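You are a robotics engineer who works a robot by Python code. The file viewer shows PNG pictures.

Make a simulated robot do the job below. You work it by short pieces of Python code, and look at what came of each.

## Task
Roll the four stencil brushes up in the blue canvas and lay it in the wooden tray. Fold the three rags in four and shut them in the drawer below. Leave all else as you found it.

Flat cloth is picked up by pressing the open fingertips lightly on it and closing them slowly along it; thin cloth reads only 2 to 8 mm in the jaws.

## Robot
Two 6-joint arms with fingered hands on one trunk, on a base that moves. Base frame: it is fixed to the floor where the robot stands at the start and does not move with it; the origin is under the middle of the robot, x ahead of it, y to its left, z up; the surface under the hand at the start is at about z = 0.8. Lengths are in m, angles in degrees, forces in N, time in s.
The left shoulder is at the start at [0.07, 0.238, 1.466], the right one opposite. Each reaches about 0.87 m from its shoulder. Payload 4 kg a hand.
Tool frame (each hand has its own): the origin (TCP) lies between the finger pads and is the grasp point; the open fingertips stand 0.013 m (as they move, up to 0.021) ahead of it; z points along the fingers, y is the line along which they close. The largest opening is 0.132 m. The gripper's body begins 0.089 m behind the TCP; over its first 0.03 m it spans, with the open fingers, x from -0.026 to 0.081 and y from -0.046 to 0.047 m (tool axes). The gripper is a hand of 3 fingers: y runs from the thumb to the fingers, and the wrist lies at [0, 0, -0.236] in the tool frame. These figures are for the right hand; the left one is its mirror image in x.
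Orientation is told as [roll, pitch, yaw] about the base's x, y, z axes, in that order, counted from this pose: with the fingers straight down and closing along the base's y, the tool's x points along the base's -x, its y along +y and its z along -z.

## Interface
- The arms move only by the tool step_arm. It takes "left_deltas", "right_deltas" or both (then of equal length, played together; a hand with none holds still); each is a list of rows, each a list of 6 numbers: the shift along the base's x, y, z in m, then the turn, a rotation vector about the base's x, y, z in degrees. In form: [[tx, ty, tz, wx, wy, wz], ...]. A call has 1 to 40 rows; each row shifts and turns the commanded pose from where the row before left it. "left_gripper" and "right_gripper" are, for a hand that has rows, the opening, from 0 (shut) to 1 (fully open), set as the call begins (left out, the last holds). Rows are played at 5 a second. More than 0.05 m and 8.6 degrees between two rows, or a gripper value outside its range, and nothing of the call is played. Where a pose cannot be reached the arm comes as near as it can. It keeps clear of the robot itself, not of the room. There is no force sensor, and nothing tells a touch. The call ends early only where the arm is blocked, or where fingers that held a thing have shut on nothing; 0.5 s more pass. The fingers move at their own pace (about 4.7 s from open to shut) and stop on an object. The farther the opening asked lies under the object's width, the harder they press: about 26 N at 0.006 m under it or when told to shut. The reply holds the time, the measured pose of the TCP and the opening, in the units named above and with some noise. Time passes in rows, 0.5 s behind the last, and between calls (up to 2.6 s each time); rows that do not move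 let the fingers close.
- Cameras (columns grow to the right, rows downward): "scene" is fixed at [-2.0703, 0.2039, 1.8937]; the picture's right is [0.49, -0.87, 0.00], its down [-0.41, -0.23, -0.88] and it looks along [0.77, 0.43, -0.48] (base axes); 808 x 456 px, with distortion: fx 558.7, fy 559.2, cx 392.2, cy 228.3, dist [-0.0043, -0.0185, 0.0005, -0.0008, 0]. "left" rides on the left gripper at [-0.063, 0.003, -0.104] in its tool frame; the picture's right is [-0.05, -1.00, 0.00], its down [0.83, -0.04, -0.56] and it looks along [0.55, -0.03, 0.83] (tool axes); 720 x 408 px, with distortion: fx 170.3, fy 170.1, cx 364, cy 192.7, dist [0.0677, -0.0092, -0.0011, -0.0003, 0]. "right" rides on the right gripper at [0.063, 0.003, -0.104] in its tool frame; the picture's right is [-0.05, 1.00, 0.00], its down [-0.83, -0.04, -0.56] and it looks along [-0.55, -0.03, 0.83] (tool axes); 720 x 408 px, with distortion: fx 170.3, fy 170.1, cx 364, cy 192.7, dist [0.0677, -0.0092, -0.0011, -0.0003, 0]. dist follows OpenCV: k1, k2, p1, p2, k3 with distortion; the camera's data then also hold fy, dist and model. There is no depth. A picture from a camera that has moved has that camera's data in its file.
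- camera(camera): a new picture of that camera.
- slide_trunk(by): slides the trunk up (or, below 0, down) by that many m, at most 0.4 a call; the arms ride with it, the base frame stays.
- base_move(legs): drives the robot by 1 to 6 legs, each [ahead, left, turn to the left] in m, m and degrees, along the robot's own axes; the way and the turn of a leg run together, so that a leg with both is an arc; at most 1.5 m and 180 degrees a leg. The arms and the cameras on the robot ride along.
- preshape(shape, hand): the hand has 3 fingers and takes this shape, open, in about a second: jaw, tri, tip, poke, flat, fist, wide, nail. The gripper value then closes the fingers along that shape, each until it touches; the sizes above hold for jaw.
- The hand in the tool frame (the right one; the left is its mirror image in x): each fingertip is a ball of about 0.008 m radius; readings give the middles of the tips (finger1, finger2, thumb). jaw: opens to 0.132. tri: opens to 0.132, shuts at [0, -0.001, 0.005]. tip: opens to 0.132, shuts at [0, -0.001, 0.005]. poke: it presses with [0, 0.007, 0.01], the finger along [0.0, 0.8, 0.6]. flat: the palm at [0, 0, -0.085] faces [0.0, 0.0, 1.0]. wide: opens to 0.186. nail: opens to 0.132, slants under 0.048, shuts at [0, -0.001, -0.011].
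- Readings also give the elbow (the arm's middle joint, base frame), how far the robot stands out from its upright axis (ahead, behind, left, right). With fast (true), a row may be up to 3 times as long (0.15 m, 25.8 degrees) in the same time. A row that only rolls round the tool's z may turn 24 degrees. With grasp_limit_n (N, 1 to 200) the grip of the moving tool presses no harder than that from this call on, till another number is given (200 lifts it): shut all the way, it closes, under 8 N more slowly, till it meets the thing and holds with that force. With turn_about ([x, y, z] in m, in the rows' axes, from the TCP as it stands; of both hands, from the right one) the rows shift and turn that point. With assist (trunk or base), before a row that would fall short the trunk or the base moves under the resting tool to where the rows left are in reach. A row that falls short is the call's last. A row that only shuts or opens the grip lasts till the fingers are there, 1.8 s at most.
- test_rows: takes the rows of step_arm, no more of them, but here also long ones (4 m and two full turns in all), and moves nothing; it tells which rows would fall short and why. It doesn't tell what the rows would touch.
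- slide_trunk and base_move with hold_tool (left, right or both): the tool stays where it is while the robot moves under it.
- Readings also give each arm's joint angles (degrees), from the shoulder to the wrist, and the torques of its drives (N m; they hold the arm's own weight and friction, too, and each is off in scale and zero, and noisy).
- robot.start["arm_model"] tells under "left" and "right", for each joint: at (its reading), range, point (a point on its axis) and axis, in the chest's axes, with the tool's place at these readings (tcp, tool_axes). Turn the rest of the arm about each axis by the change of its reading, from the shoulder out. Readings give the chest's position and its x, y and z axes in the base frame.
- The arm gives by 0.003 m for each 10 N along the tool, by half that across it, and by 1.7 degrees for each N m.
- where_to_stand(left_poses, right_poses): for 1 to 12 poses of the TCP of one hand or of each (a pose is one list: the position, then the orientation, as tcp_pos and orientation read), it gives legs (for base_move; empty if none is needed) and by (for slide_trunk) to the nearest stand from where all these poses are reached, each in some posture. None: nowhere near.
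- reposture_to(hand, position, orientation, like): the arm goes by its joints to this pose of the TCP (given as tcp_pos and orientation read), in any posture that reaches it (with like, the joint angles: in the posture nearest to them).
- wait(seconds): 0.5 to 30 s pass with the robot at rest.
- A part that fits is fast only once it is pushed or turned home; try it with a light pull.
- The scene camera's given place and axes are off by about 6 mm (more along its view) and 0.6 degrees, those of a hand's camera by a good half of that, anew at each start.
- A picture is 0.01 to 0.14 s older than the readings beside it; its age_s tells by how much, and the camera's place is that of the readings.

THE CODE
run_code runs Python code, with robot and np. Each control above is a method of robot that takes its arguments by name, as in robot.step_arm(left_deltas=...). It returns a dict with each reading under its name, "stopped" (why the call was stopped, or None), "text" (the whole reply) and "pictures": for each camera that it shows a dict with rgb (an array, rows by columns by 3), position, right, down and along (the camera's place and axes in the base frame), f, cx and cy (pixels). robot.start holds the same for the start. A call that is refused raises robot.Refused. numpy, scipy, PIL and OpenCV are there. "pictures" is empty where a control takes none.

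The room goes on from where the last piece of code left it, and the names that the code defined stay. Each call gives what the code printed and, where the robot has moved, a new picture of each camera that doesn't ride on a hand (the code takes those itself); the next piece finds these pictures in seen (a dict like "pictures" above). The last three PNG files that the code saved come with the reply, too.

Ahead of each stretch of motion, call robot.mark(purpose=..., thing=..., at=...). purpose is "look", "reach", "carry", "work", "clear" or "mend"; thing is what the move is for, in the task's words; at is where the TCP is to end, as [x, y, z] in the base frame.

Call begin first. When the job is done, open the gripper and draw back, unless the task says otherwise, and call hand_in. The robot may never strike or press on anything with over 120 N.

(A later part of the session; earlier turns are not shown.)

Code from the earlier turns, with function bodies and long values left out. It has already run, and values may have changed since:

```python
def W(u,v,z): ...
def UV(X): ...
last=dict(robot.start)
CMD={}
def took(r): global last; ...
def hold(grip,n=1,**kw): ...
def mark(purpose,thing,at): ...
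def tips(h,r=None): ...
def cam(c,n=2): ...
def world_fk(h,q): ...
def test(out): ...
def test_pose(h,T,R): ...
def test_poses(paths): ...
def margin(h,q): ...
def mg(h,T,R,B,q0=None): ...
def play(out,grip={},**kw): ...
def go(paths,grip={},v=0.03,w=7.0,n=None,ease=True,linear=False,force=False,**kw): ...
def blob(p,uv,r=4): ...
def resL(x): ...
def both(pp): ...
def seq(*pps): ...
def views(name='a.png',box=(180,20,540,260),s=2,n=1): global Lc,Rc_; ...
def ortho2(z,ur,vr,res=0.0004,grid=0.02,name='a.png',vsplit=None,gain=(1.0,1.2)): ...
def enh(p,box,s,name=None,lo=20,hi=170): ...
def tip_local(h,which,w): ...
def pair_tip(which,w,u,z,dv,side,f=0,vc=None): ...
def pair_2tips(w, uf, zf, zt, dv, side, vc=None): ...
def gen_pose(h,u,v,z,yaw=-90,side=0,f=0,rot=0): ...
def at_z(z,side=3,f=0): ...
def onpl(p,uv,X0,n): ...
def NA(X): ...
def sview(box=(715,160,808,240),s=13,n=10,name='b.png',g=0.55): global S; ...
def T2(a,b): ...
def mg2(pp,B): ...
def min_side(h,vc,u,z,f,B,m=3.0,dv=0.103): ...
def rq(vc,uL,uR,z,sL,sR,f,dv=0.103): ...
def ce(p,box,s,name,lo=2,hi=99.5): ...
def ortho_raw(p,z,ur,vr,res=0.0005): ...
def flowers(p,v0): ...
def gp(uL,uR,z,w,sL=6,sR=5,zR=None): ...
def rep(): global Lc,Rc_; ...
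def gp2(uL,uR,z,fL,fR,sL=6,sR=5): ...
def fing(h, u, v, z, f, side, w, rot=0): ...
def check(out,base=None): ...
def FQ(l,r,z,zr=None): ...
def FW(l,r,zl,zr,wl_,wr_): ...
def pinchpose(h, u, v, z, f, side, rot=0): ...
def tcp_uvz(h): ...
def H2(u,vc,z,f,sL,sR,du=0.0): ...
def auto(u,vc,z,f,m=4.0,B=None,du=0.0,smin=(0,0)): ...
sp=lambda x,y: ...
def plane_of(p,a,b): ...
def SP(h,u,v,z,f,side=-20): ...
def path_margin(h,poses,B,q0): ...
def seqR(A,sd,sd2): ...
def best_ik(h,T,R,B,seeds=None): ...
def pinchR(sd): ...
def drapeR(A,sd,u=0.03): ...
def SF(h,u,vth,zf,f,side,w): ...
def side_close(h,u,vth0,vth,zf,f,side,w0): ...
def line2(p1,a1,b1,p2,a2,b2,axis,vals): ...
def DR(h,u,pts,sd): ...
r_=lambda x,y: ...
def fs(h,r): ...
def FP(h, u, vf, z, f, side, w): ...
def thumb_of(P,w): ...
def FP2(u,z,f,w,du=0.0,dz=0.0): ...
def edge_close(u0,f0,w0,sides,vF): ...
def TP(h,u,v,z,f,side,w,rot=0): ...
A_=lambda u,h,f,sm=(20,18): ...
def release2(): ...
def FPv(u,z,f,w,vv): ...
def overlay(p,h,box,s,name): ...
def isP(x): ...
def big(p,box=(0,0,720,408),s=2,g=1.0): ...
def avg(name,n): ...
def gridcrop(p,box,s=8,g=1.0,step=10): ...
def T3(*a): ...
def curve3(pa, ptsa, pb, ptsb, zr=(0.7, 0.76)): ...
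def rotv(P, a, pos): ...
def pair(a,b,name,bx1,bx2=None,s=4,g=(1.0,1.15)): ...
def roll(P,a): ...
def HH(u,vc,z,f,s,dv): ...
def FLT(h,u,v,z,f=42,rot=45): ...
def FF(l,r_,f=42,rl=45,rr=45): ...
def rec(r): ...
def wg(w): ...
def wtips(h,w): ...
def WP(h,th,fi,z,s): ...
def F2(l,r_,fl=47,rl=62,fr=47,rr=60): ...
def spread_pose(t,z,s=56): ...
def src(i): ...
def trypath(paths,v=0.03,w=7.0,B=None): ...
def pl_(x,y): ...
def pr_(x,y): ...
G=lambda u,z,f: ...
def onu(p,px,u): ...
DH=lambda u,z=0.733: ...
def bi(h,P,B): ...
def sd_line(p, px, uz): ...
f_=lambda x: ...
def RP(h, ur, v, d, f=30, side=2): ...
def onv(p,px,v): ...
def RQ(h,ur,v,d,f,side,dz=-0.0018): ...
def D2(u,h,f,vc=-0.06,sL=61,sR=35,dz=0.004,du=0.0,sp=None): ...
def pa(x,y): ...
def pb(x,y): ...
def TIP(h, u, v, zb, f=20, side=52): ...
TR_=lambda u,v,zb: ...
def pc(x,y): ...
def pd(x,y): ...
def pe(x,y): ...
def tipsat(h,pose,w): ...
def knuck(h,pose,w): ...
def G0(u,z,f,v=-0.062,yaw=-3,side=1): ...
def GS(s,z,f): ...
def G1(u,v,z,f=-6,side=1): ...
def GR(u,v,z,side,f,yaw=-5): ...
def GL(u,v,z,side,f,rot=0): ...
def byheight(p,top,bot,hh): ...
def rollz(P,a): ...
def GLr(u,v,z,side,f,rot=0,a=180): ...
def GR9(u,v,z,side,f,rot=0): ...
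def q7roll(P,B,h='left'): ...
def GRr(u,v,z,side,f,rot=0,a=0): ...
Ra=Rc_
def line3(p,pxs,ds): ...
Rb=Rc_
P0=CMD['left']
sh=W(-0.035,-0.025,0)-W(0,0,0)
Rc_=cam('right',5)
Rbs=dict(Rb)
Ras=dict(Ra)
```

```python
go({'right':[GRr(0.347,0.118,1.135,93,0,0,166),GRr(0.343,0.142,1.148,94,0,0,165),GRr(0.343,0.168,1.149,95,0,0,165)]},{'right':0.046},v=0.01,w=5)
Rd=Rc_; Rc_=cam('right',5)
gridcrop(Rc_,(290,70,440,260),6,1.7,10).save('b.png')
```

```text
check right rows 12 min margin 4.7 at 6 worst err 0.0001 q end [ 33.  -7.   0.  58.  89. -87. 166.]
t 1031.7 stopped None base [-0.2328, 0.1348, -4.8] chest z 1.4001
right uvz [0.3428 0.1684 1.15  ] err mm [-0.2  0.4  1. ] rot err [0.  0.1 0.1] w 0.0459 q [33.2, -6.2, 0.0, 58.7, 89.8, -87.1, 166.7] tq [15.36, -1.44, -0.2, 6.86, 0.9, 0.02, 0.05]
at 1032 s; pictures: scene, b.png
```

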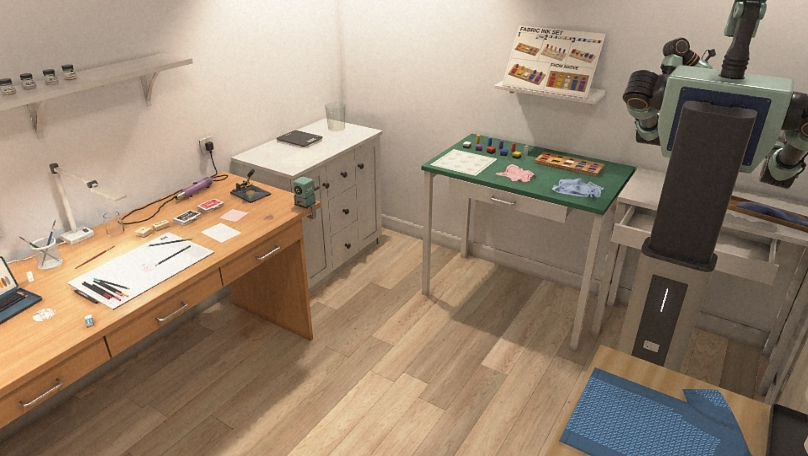

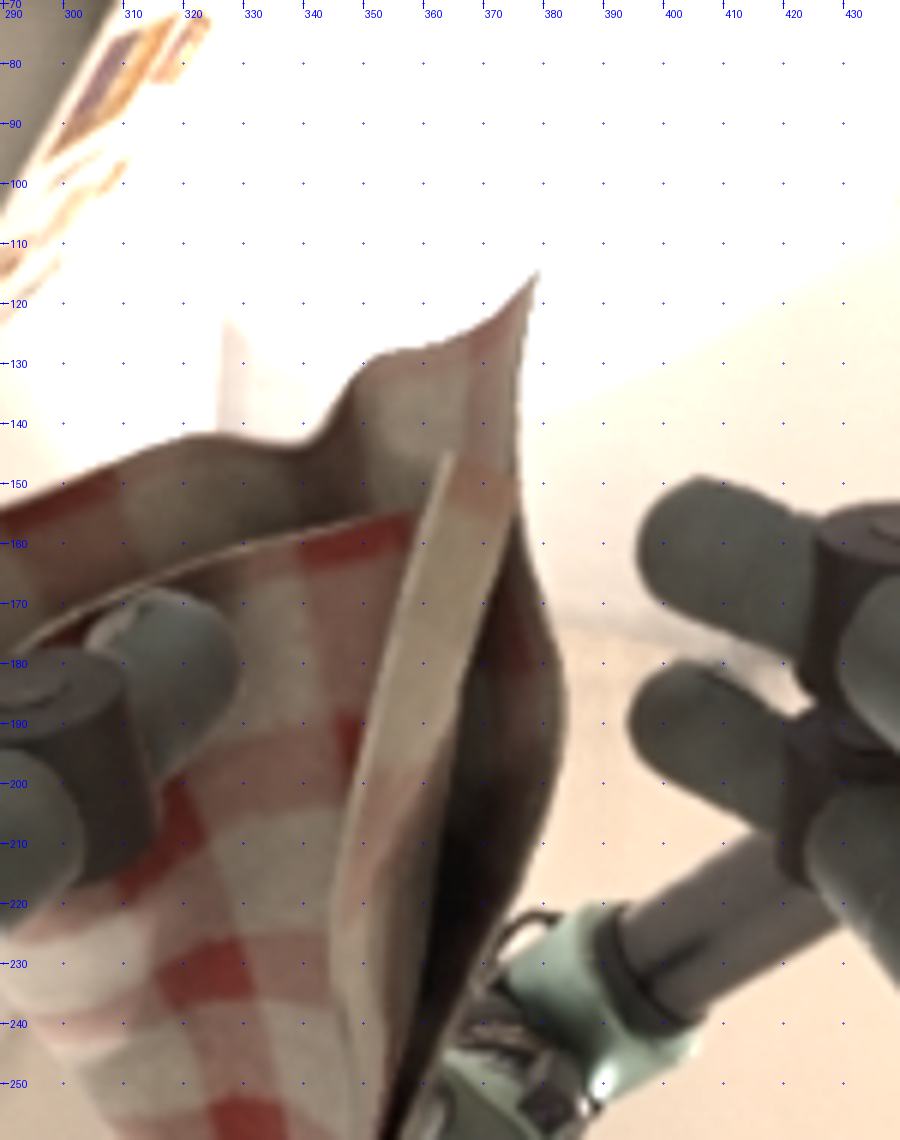

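```python
for nm,a,b,c in [('long corner',(351.5,138),(380.5,147),(379,114.5)),('edge bend',(340,143),(363,153.5),(352,129)),('short corner',(342.5,150.5),(374,165),(364.5,144.5)),('red at edge',(336.5,160),(363,171.5),(348,160)),('red3',(328,208),(347,221),(323,231)),('hem band top',(338.5,176.5),(368,193),(351,198)),('bulge',(357,172),(385.5,188),(384,186))]:
    print(nm,T3((Rbs,a),(Rd,b),(Rc_,c)),T3((Rd,b),(Rc_,c)))
print(tips('right'))
```

```text
long corner (array([0.3419, 0.1797, 1.1092]), [[-0.1, -2.3], [0.7, 1.4], [-1.4, 2.1]]) (array([0.3416, 0.1842, 1.1092]), [[0.7, -0.1], [-1.2, 0.1]])
edge bend (array([0.3579, 0.2169, 1.1335]), [[0.3, -0.6], [0.8, 0.0], [-1.8, 0.9]]) (array([0.3576, 0.2264, 1.1366]), [[0.7, -0.6], [-1.1, 0.8]])
short corner (array([0.3487, 0.1535, 1.1176]), [[0.3, -0.6], [0.6, 0.1], [-1.9, 1.0]]) (array([0.3478, 0.1613, 1.1207]), [[0.6, -0.4], [-1.1, 0.8]])
red at edge (array([0.3567, 0.1802, 1.1423]), [[0.9, -1.0], [0.3, 1.0], [-2.2, 0.0]]) (array([0.3555, 0.2049, 1.1548]), [[-0.0, 0.3], [0.1, -0.5]])
red3 (array([0.3679, 0.1875, 1.236 ]), [[-0.4, -0.3], [-0.2, 0.4], [0.8, -0.1]]) (array([0.3679, 0.182 , 1.2293]), [[-0.1, -0.1], [0.1, 0.1]])
hem band top (array([0.35  , 0.1452, 1.147 ]), [[0.3, -0.1], [0.3, 0.1], [-1.2, -0.1]]) (array([0.3495, 0.1494, 1.1502]), [[0.3, 0.3], [-0.5, -0.5]])
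bulge (array([0.3292, 0.1609, 1.1464]), [[0.1, -0.0], [0.6, -0.8], [-1.3, 1.4]]) (array([0.3216, 0.1899, 1.1658]), [[0.7, -0.2], [-1.1, 0.3]])
[[0.3155 0.1749 1.1307]
 [0.3095 0.1726 1.1543]
 [0.3739 0.1716 1.1588]]
at 1032 s; pictures: none, as the robot has not moved
```

```python
hold({'right':0.0},n=1,grasp_limit_n=16)
if last['right_grip_width']>0.008: hold({'right':0.0},n=1)
Rc_=cam('right',4); print(tips('right'))
gridcrop(Rc_,(290,70,440,260),6,1.7,10).save('b.png')
```

```text
t 1034.1 stopped None base [-0.2328, 0.1348, -4.8] chest z 1.4001
right uvz [0.3429 0.168  1.1499] err mm [-0.1 -0.   0.9] rot err [0.  0.1 0.1] w 0.0 q [33.1, -6.1, 0.0, 58.8, 89.8, -87.1, 166.7] tq [15.76, -1.98, -0.19, 6.56, 0.92, 0.02, 0.03]
[[0.3409 0.1762 1.1373]
 [0.3328 0.1737 1.16  ]
 [0.3514 0.174  1.1527]]
at 1034 s; pictures: scene, b.png
```

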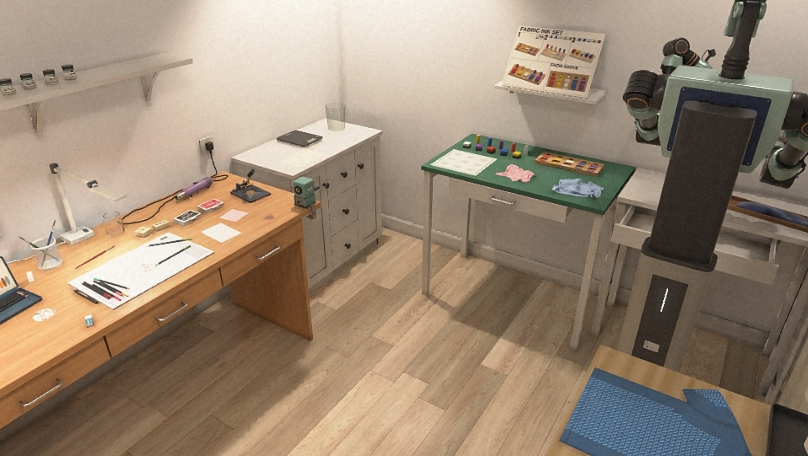

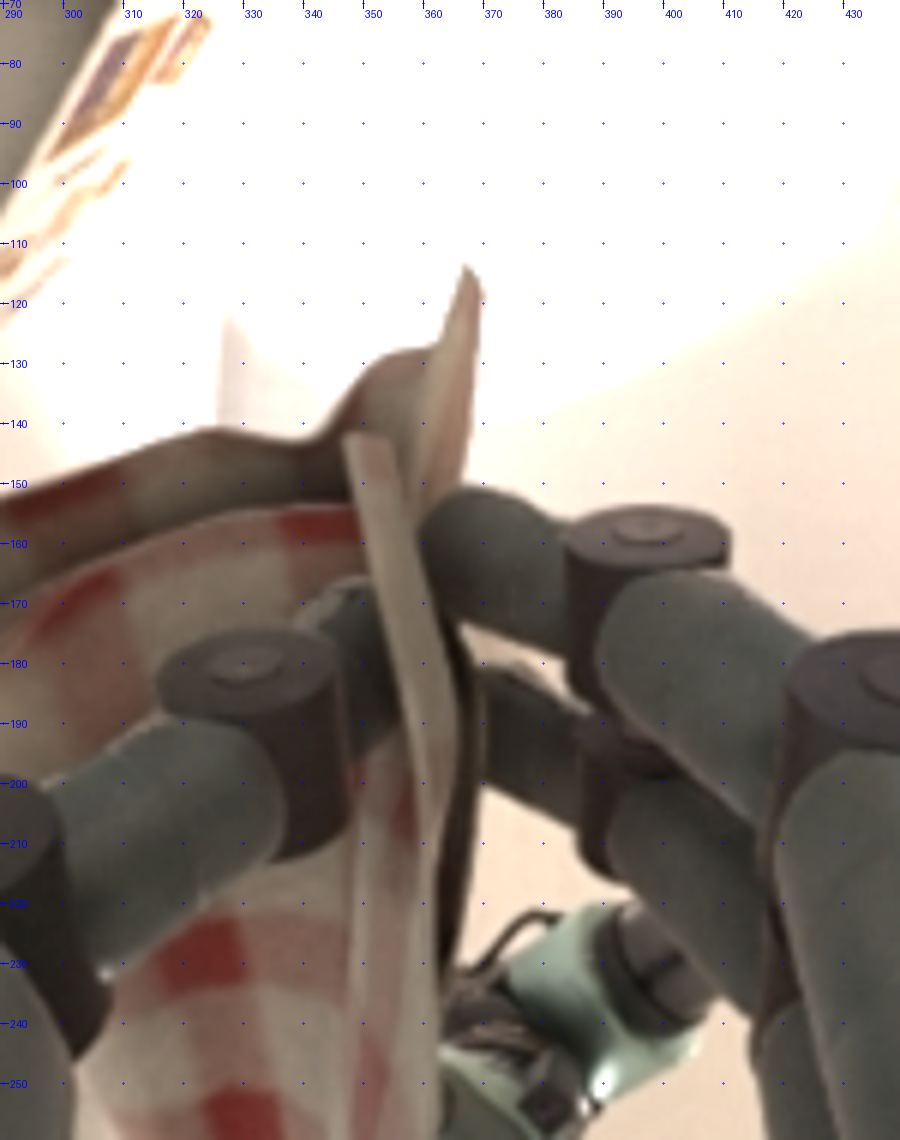

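```python
pr=[GRr(0.39,0.125,1.18,82,6,0,122),GRr(0.43,0.085,1.21,68,14,0,72)]
pl=[GLr(0.32,0.17,1.30,48,37,-10,65),GLr(0.315,0.185,1.23,54,32,-6,55)]
go({'right':pr,'left':pl},v=0.02,w=7)
L1=cam('left',2)
hold({'left':0.036},n=1)
L2=cam('left',1); R2=cam('right',1)
pair(L1,L2,'a.png',(120,0,600,408),s=2,g=(1.0,1.0)); big(R2,(120,0,600,408),2).save('b.png')
```

```text
check right rows 18 min margin 7.7 at 0 worst err 0.0000 q end [ 52.   1.   0.  55.  69. -92.  75.]
check left rows 18 min margin 2.8 at 0 worst err 0.0001 q end [  31.    7.    0.  105.   65. -100.   65.]
t 1039.1 stopped None base [-0.2328, 0.1348, -4.8] chest z 1.4001
right uvz [0.43   0.0853 1.2106] err mm [0.  0.3 0.6] rot err [-0.3  0.1  0. ] w 0.0 q [52.2, 1.2, 0.0, 56.4, 68.9, -92.7, 75.7] tq [18.93, -0.36, -0.22, 6.85, 0.88, 0.33, 0.04]
left uvz [0.315  0.1849 1.2292] err mm [ 0.  -0.1 -0.8] rot err [ 0.2 -0.1  0. ] w 0.0 q [31.0, 6.1, 0.0, 105.4, 64.3, -100.1, 64.9] tq [13.38, 0.52, 0.3, 4.38, 0.53, 0.53, 0.06]
t 1040.2 stopped None base [-0.2328, 0.1348, -4.8] chest z 1.4001
left uvz [0.3149 0.1847 1.2294] err mm [-0.1 -0.3 -0.6] rot err [ 0.3 -0.2  0.1] w 0.0381 q [31.0, 6.1, 0.0, 105.4, 64.3, -100.1, 64.9] tq [13.64, 1.1, 0.37, 4.39, 0.58, 0.51, 0.08]
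at 1040 s; pictures: scene, a.png, b.png
```

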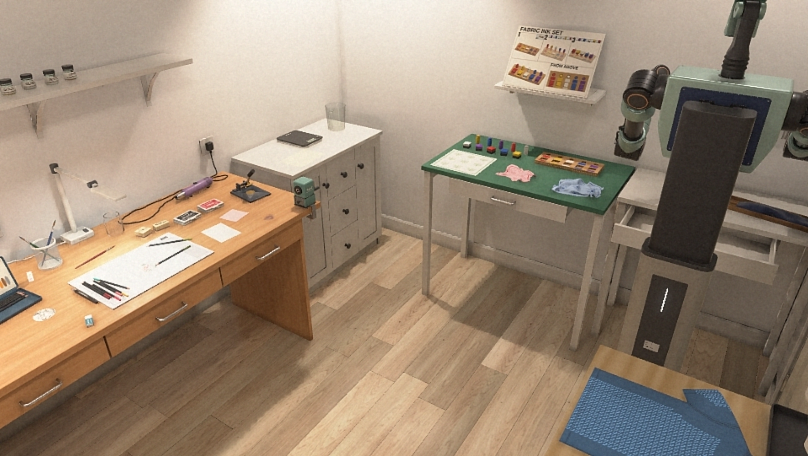

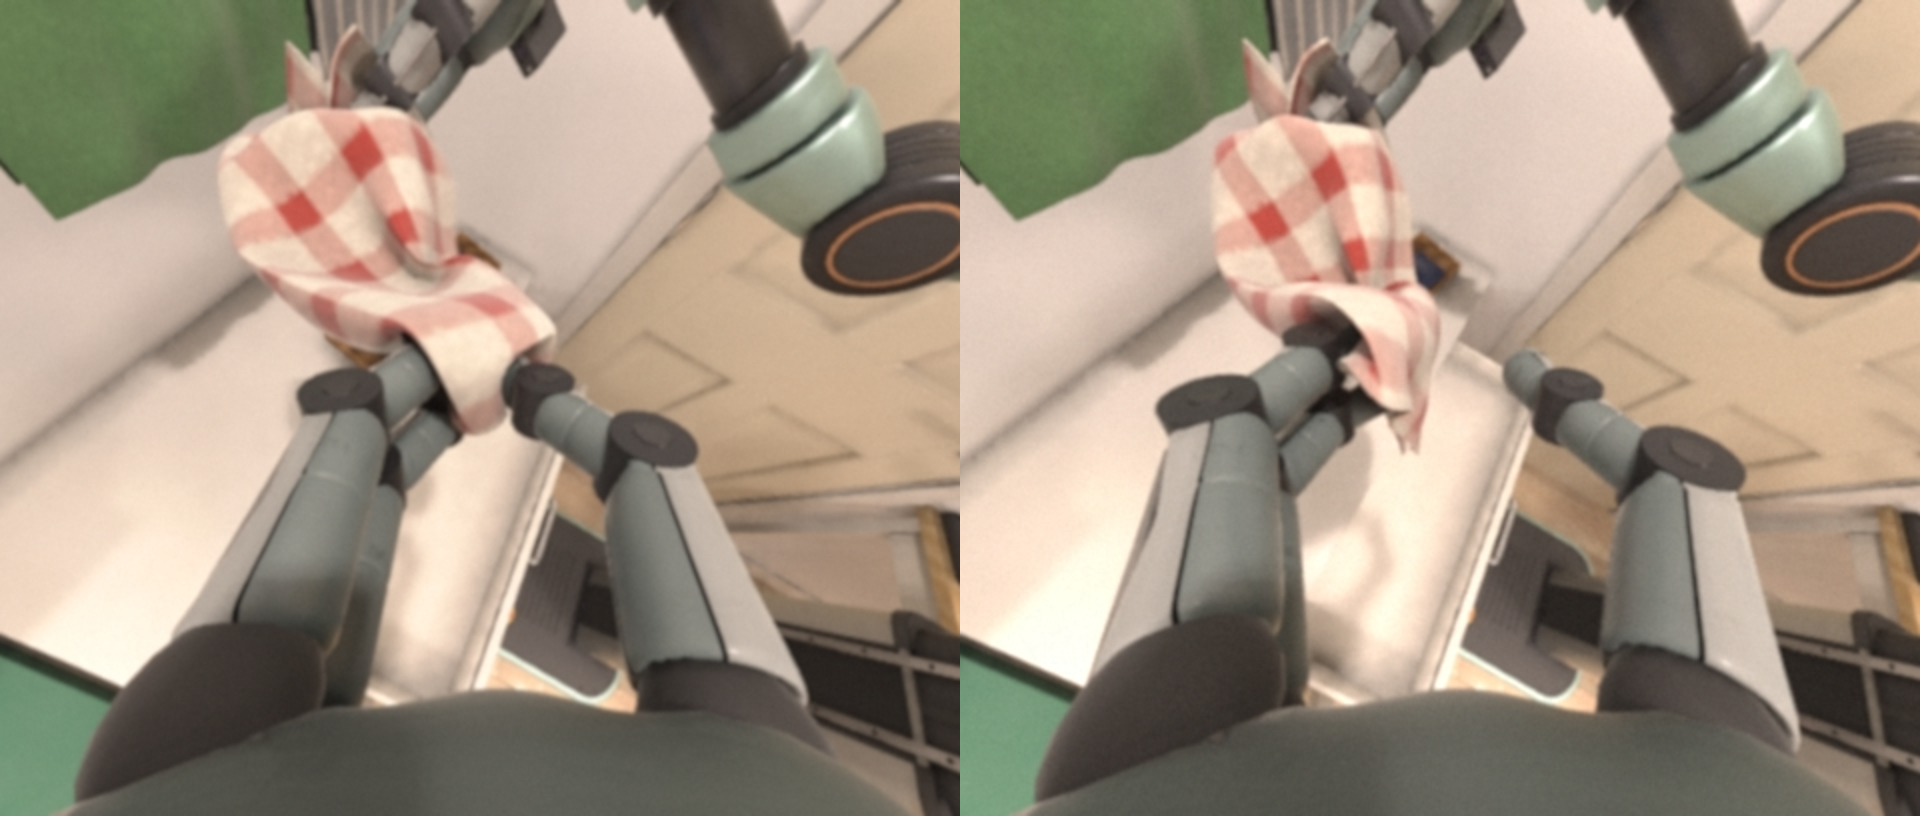

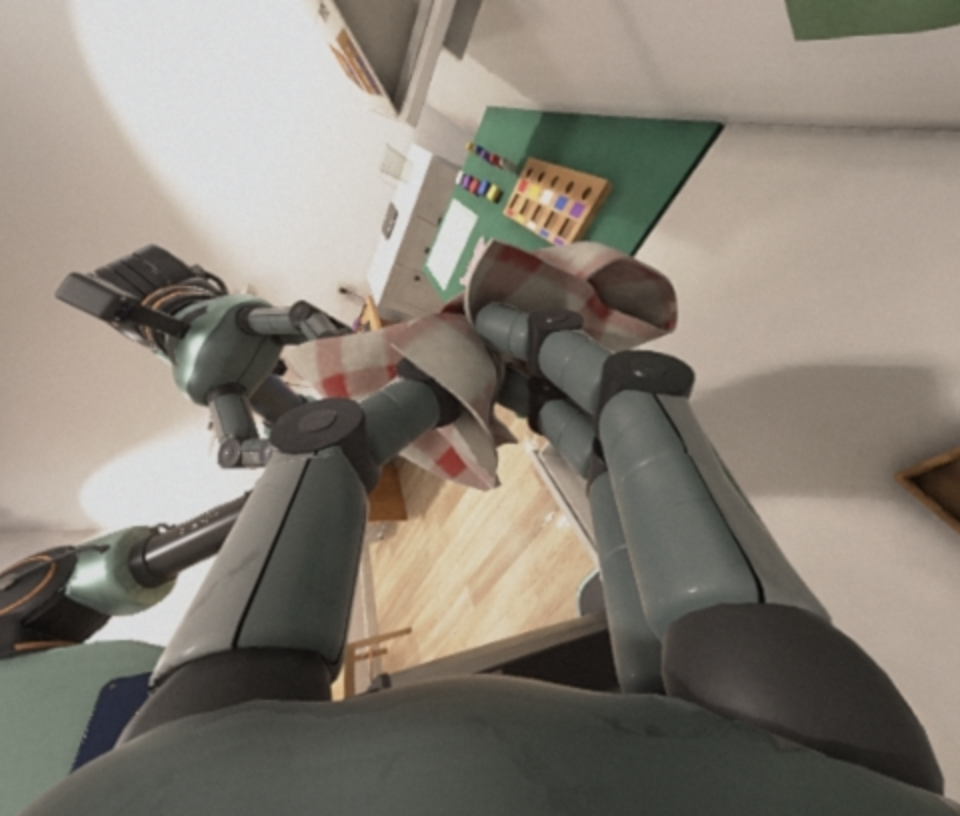

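```python
pl=[GLr(0.305,0.235,1.24,58,26,-4,45),GLr(0.32,0.255,1.15,68,12,0,22),GL(0.345,0.225,1.055,78,0)]
pr=[GRr(0.425,0.08,1.21,64,15,0,55),GRr(0.39,0.085,1.18,58,14,0,25),GR9(0.355,0.095,1.14,52,10)]
go({'left':pl,'right':pr},v=0.025,w=7)
took(robot.wait(seconds=1.5))
Lc=cam('left',4); Rc_=cam('right',4)
gridcrop(Lc,(280,0,460,230),6,1.2,10).save('a.png'); big(Rc_,(200,60,540,380),3).save('b.png')
```

```text
check left rows 13 min margin 15.6 at 0 worst err 0.0001 q end [ 35.  11.   0.  50.  87. -96.  -6.]
check right rows 13 min margin 12.4 at 12 worst err 0.0001 q end [  36.   -5.    0.   83.   49. -101.   15.]
t 1045.5 stopped None base [-0.2328, 0.1348, -4.8] chest z 1.4001
left uvz [0.3449 0.2249 1.0542] err mm [-0.1 -0.1 -0.8] rot err [-0.   0.   0.3] w 0.0381 q [34.5, 10.9, 0.0, 50.9, 86.5, -95.2, -5.5] tq [14.78, 3.2, 0.33, 5.46, 0.91, -0.15, 0.1]
right uvz [0.3557 0.0946 1.1407] err mm [ 0.7 -0.4  0.7] rot err [-0.3  0.   0. ] w 0.0 q [36.0, -4.5, 0.0, 83.1, 49.0, -101.5, 15.2] tq [16.68, -0.83, -0.24, 6.07, 0.76, 0.37, -0.02]
at 1048 s; pictures: scene, a.png, b.png
```

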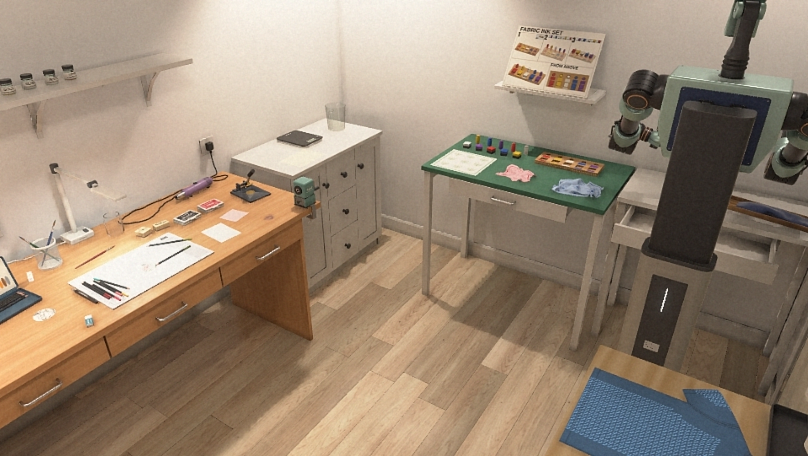

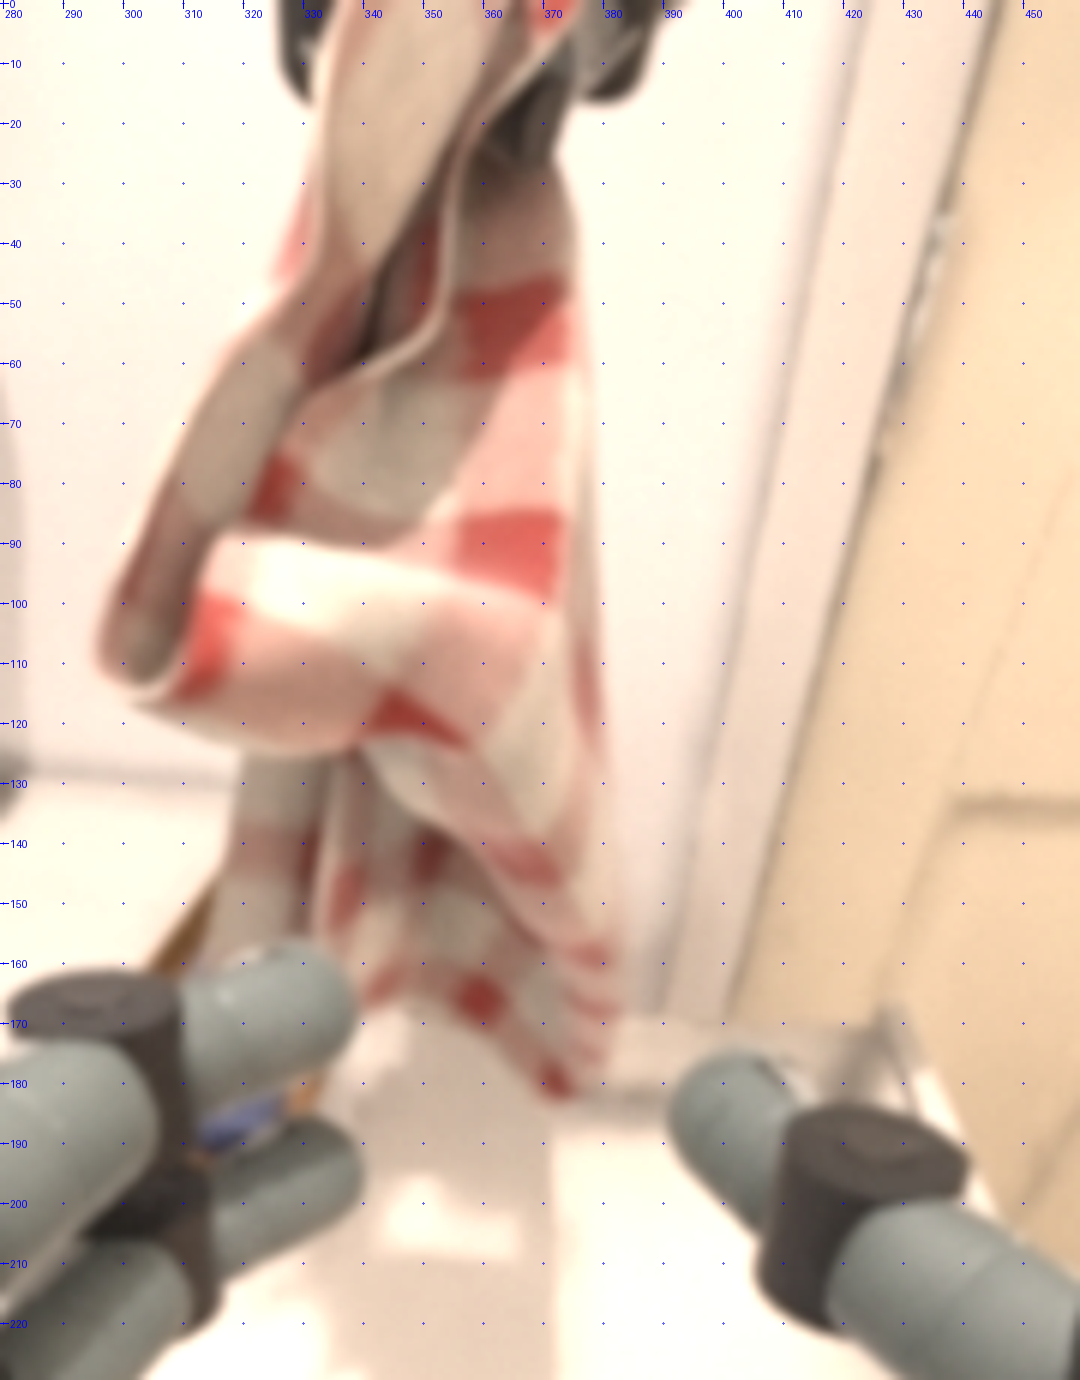

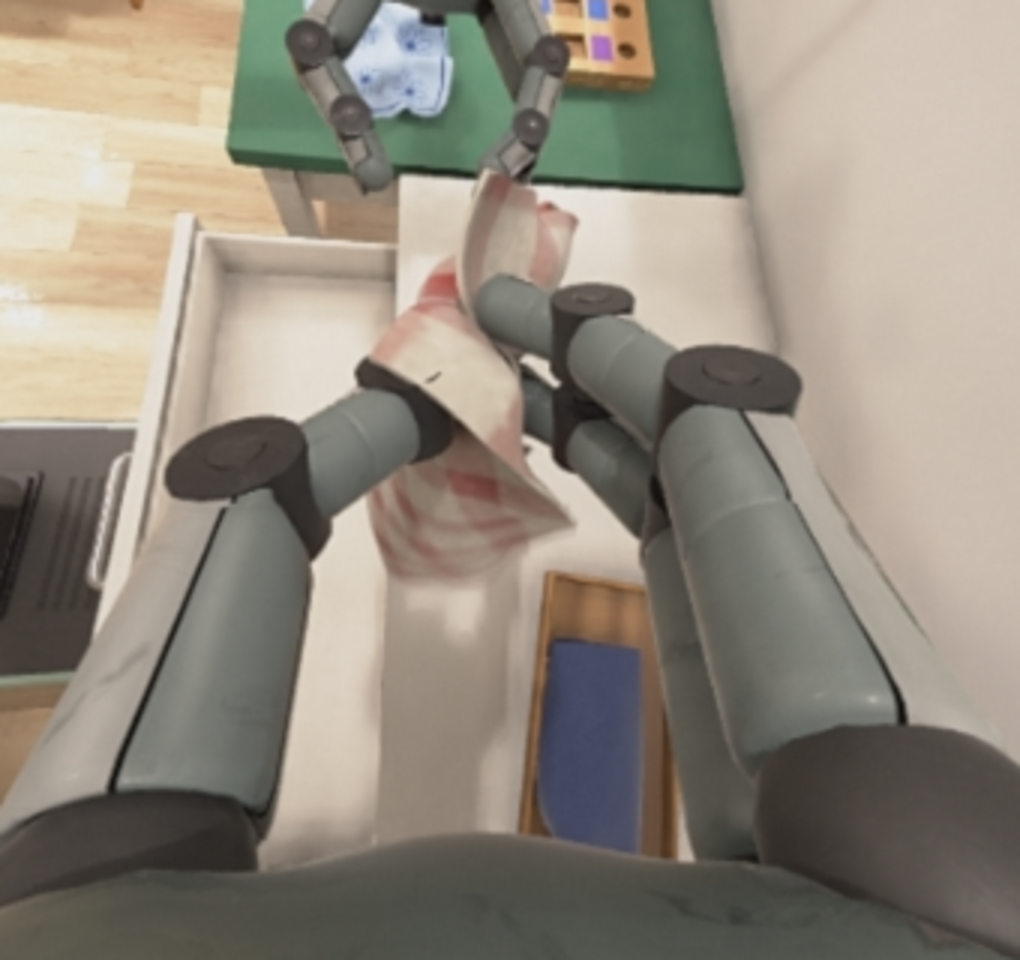

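```python
gridcrop(Rc_,(320,100,410,190),12,1.1,5).save('b.png')
print(T3((Lc,(301,115)),(Rc_,(385,129))))
print(T3((Lc,(297,106)),(Rc_,(391,133))))
print(T3((Lc,(313,106)),(Rc_,(381,130))))
print(T3((Lc,(345,118)),(Rc_,(346,155))))
print(UV(Lc['position']),UV(Rc_['position']))
```

```text
(array([0.3924, 0.1853, 1.0849]), [[0.9, 0.4], [0.5, -0.2]])
(array([0.3974, 0.1773, 1.088 ]), [[-0.3, -0.2], [-0.2, 0.1]])
(array([0.3852, 0.1794, 1.0896]), [[-0.4, -0.1], [-0.2, 0.1]])
(array([0.3552, 0.1561, 1.0726]), [[10.5, 1.1], [7.9, -0.4]])
[0.3482 0.3117 1.1378] [0.3405 0.05   1.2518]
at 1048 s; pictures: b.png
```

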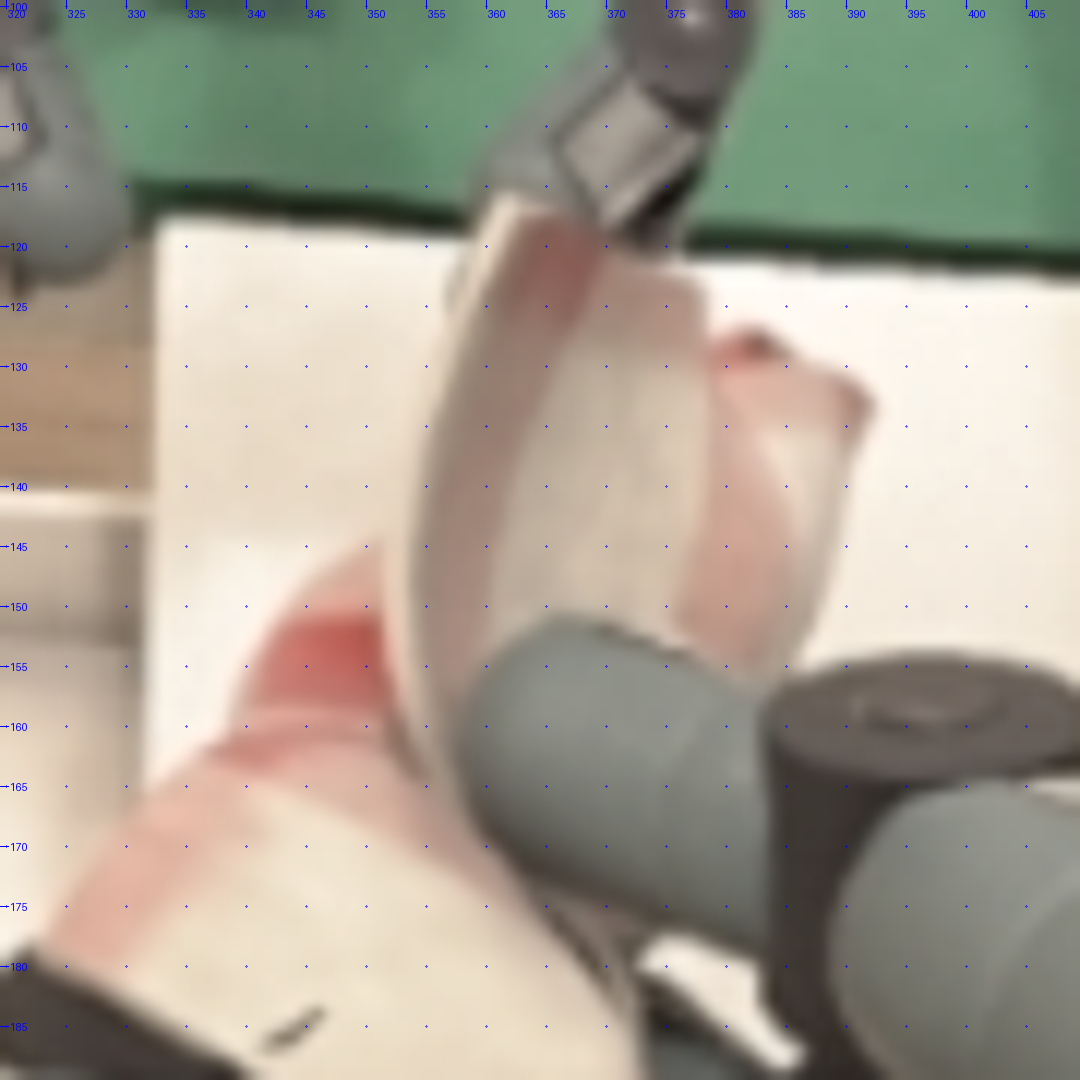

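```python
go({'right':[GR9(0.35,0.09,1.14,52,10,26)],'left':[GL(0.348,0.228,1.088,84,0)]},{'left':0.04},v=0.012,w=4)
took(robot.wait(seconds=0.8))
Lc=cam('left',4); Rc_=cam('right',4)
gridcrop(Lc,(300,40,440,220),7,1.1,10).save('a.png'); gridcrop(Rc_,(320,100,410,190),12,1.1,5).save('b.png')
```

```text
check right rows 9 min margin 2.8 at 8 worst err 0.0000 q end [  52.   -4.    0.   54.   53. -112.   -9.]
check left rows 9 min margin 18.2 at 8 worst err 0.0001 q end [ 36.  12.   0.  50.  93. -97.  -5.]
t 1052.5 stopped None base [-0.2328, 0.1348, -4.8] chest z 1.4001
right uvz [0.3506 0.0891 1.1402] err mm [ 0.6 -0.9  0.2] rot err [-0.1 -0.1 -0. ] w 0.0 q [51.8, -3.6, 0.0, 54.5, 53.4, -112.6, -9.2] tq [18.98, -0.51, -0.16, 6.4, 0.8, -0.07, -0.03]
left uvz [0.348  0.2283 1.087 ] err mm [-0.   0.3 -1. ] rot err [0.1 0.1 0.3] w 0.0417 q [35.1, 11.7, 0.0, 51.3, 93.1, -96.2, -3.8] tq [15.81, 2.45, 0.32, 5.0, 0.9, -0.11, 0.04]
at 1054 s; pictures: scene, a.png, b.png
```

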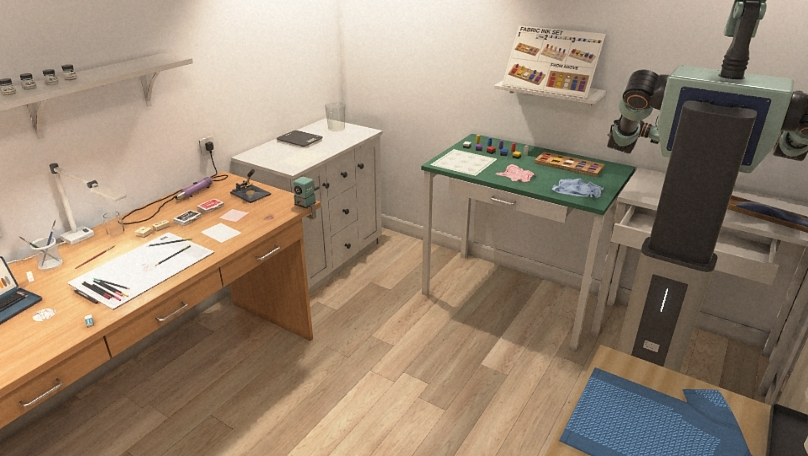

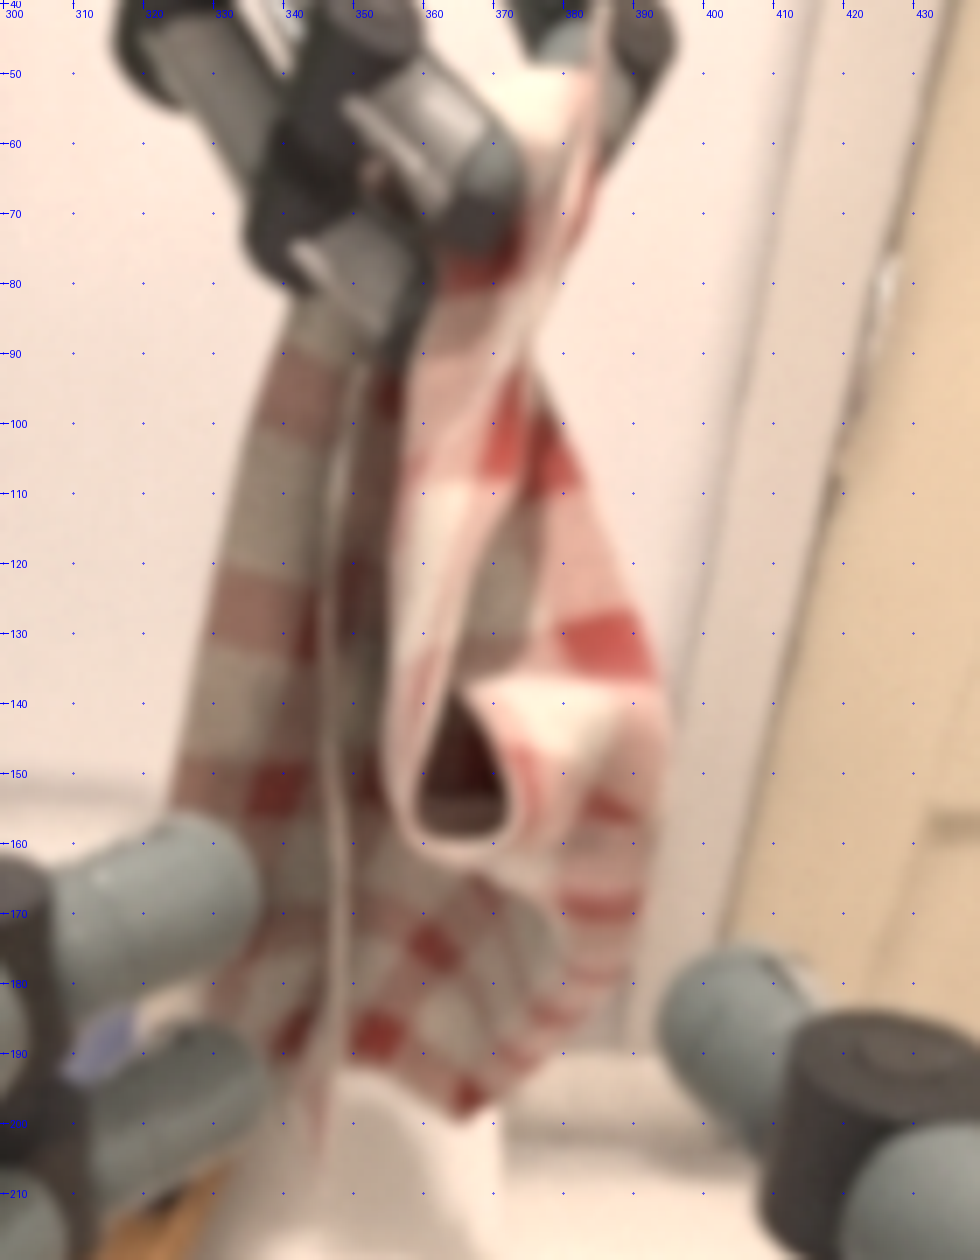

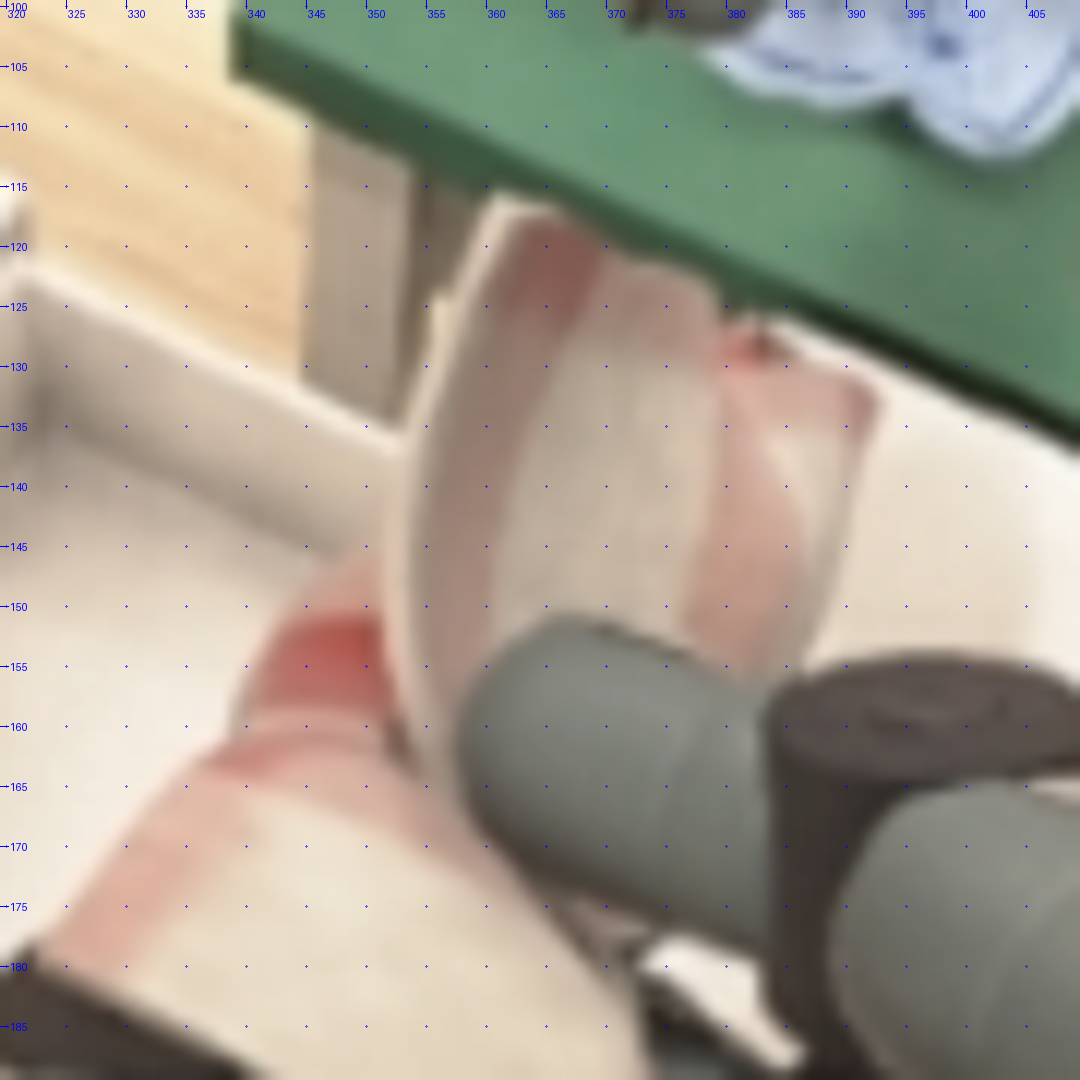

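```python
X,e=T3((Lc,(365,160.5)),(Rc_,(385,129))); print(X,e)
go({'left':[GL(X[0]-0.001,X[1]-0.019,X[2]+0.005,86,0)]},v=0.012,w=4)
L1=cam('left',3)
hold({'left':0.0},n=1,grasp_limit_n=16)
if last['left_grip_width']>0.008: hold({'left':0.0},n=1)
Lc=cam('left',3); print(tips('left'))
pair(L1,Lc,'a.png',(290,80,440,250),s=6,g=(1.0,1.0))
```

```text
[0.3457 0.1862 1.0849] [[2.8, -0.0], [1.9, 1.0]]
check left rows 8 min margin 18.5 at 0 worst err 0.0001 q end [ 33.   6.   0.  54.  91. -93.  -3.]
t 1055.7 stopped None base [-0.2328, 0.1348, -4.8] chest z 1.4001
left uvz [0.3452 0.1673 1.0887] err mm [ 0.5  0.1 -1.2] rot err [ 0.1 -0.3  0.2] w 0.0417 q [33.1, 5.4, 0.0, 54.7, 90.3, -92.3, -2.7] tq [15.27, 1.14, 0.34, 5.76, 0.87, -0.04, 0.12]
t 1058.2 stopped None base [-0.2328, 0.1348, -4.8] chest z 1.4001
left uvz [0.3452 0.1675 1.0889] err mm [ 0.5  0.3 -1. ] rot err [ 0.1 -0.3  0.3] w 0.0 q [33.1, 5.4, 0.0, 54.7, 90.3, -92.3, -2.7] tq [15.17, 1.11, 0.39, 5.46, 0.94, -0.1, 0.1]
[[0.3504 0.1612 1.1   ]
 [0.3509 0.1618 1.0764]
 [0.3366 0.1624 1.0884]]
at 1058 s; pictures: scene, a.png
```

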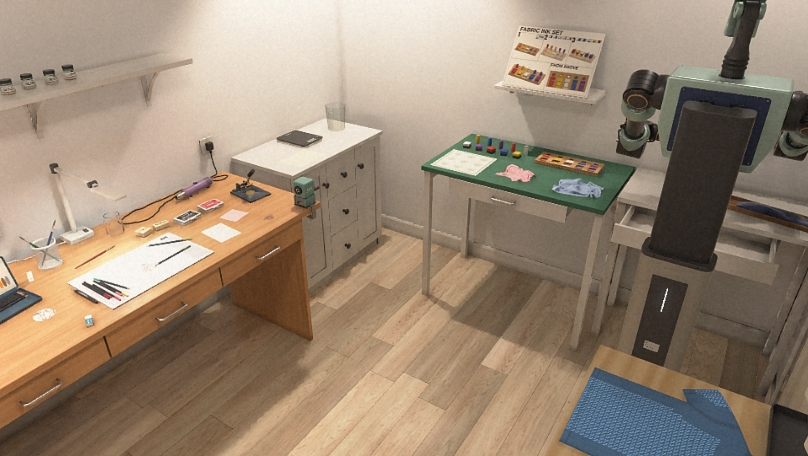

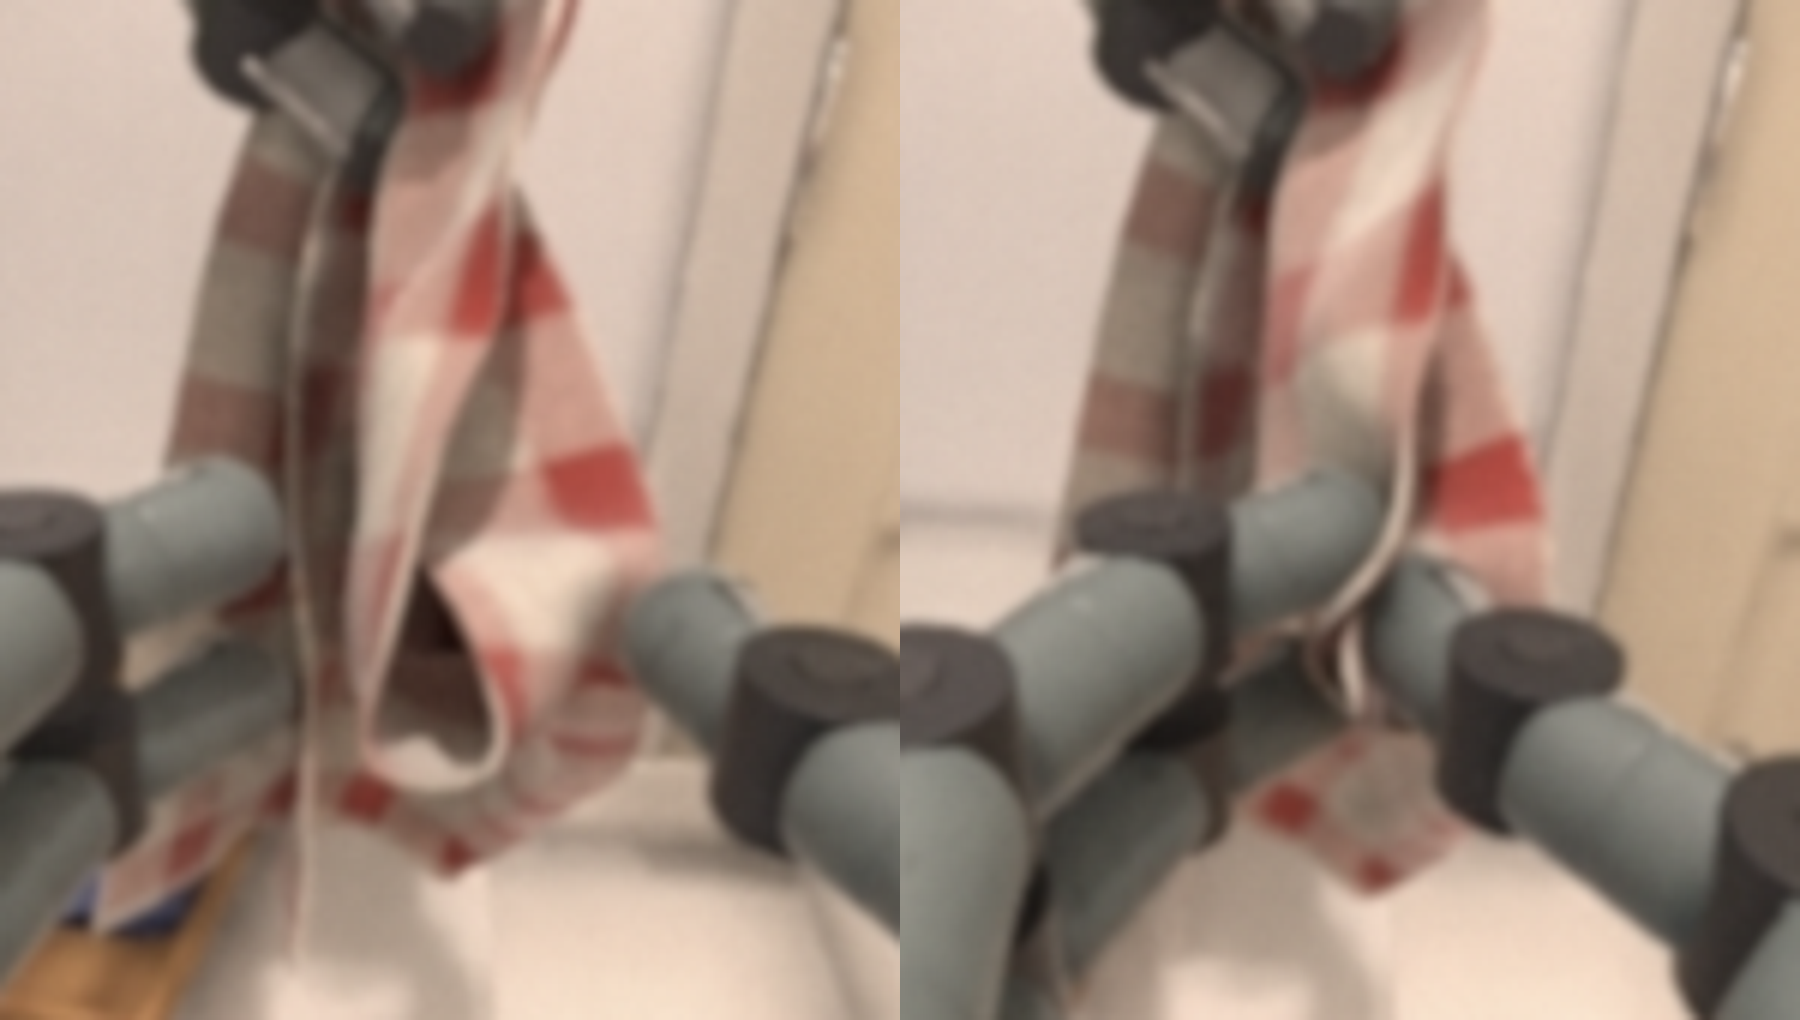

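```python
SPC=0.094
def DD(u,h,f,vc=0.115,sL=40,sR=60,dz=0.0,du=0.0,sp=None): return D2(u,h,f,vc=vc,sL=sL,sR=sR,dz=dz,du=du,sp=sp)
p1={'right':GR9(0.325,0.078,1.10,56,11,13),'left':GL(0.322,0.167,1.077,62,6)}
p2=DD(0.27,0.345,12); p3=DD(0.225,0.285,14)
mark('mend','red rag',DD(0.21,0.04,15)['right'][0])
go(seq(p1,p2,p3),v=0.02,w=5)
took(robot.wait(seconds=0.8))
Lc=cam('left',4); Rc_=cam('right',4)
pair(Lc,Rc_,'a.png',(240,20,480,408),s=3.5,g=(1.0,1.1))
```

```text
check right rows 16 min margin 3.1 at 0 worst err 0.0000 q end [  4.   2.   0.  95.  62. -88.  -5.]
check left rows 16 min margin 1.2 at 15 worst err 0.0001 q end [  2.  -8.   0. 107.  32. -96.   2.]
Traceback (most recent call last):
  File "code432", line 6, in <module>
    go(seq(p1,p2,p3),v=0.02,w=5)
    ~~^^^^^^^^^^^^^^^^^^^^^^^^^^
  File "code41", line 22, in go
    out=plan(paths,v,w,n,ease,linear); check(out)
                                       ~~~~~^^^^^
  File "code110", line 10, in check
    if mmin<99: raise RuntimeError('margin too small')
                ^^^^^^^^^^^^^^^^^^^^^^^^^^^^^^^^^^^^^^
RuntimeError: margin too small
at 1058 s; pictures: none, as the robot has not moved
```

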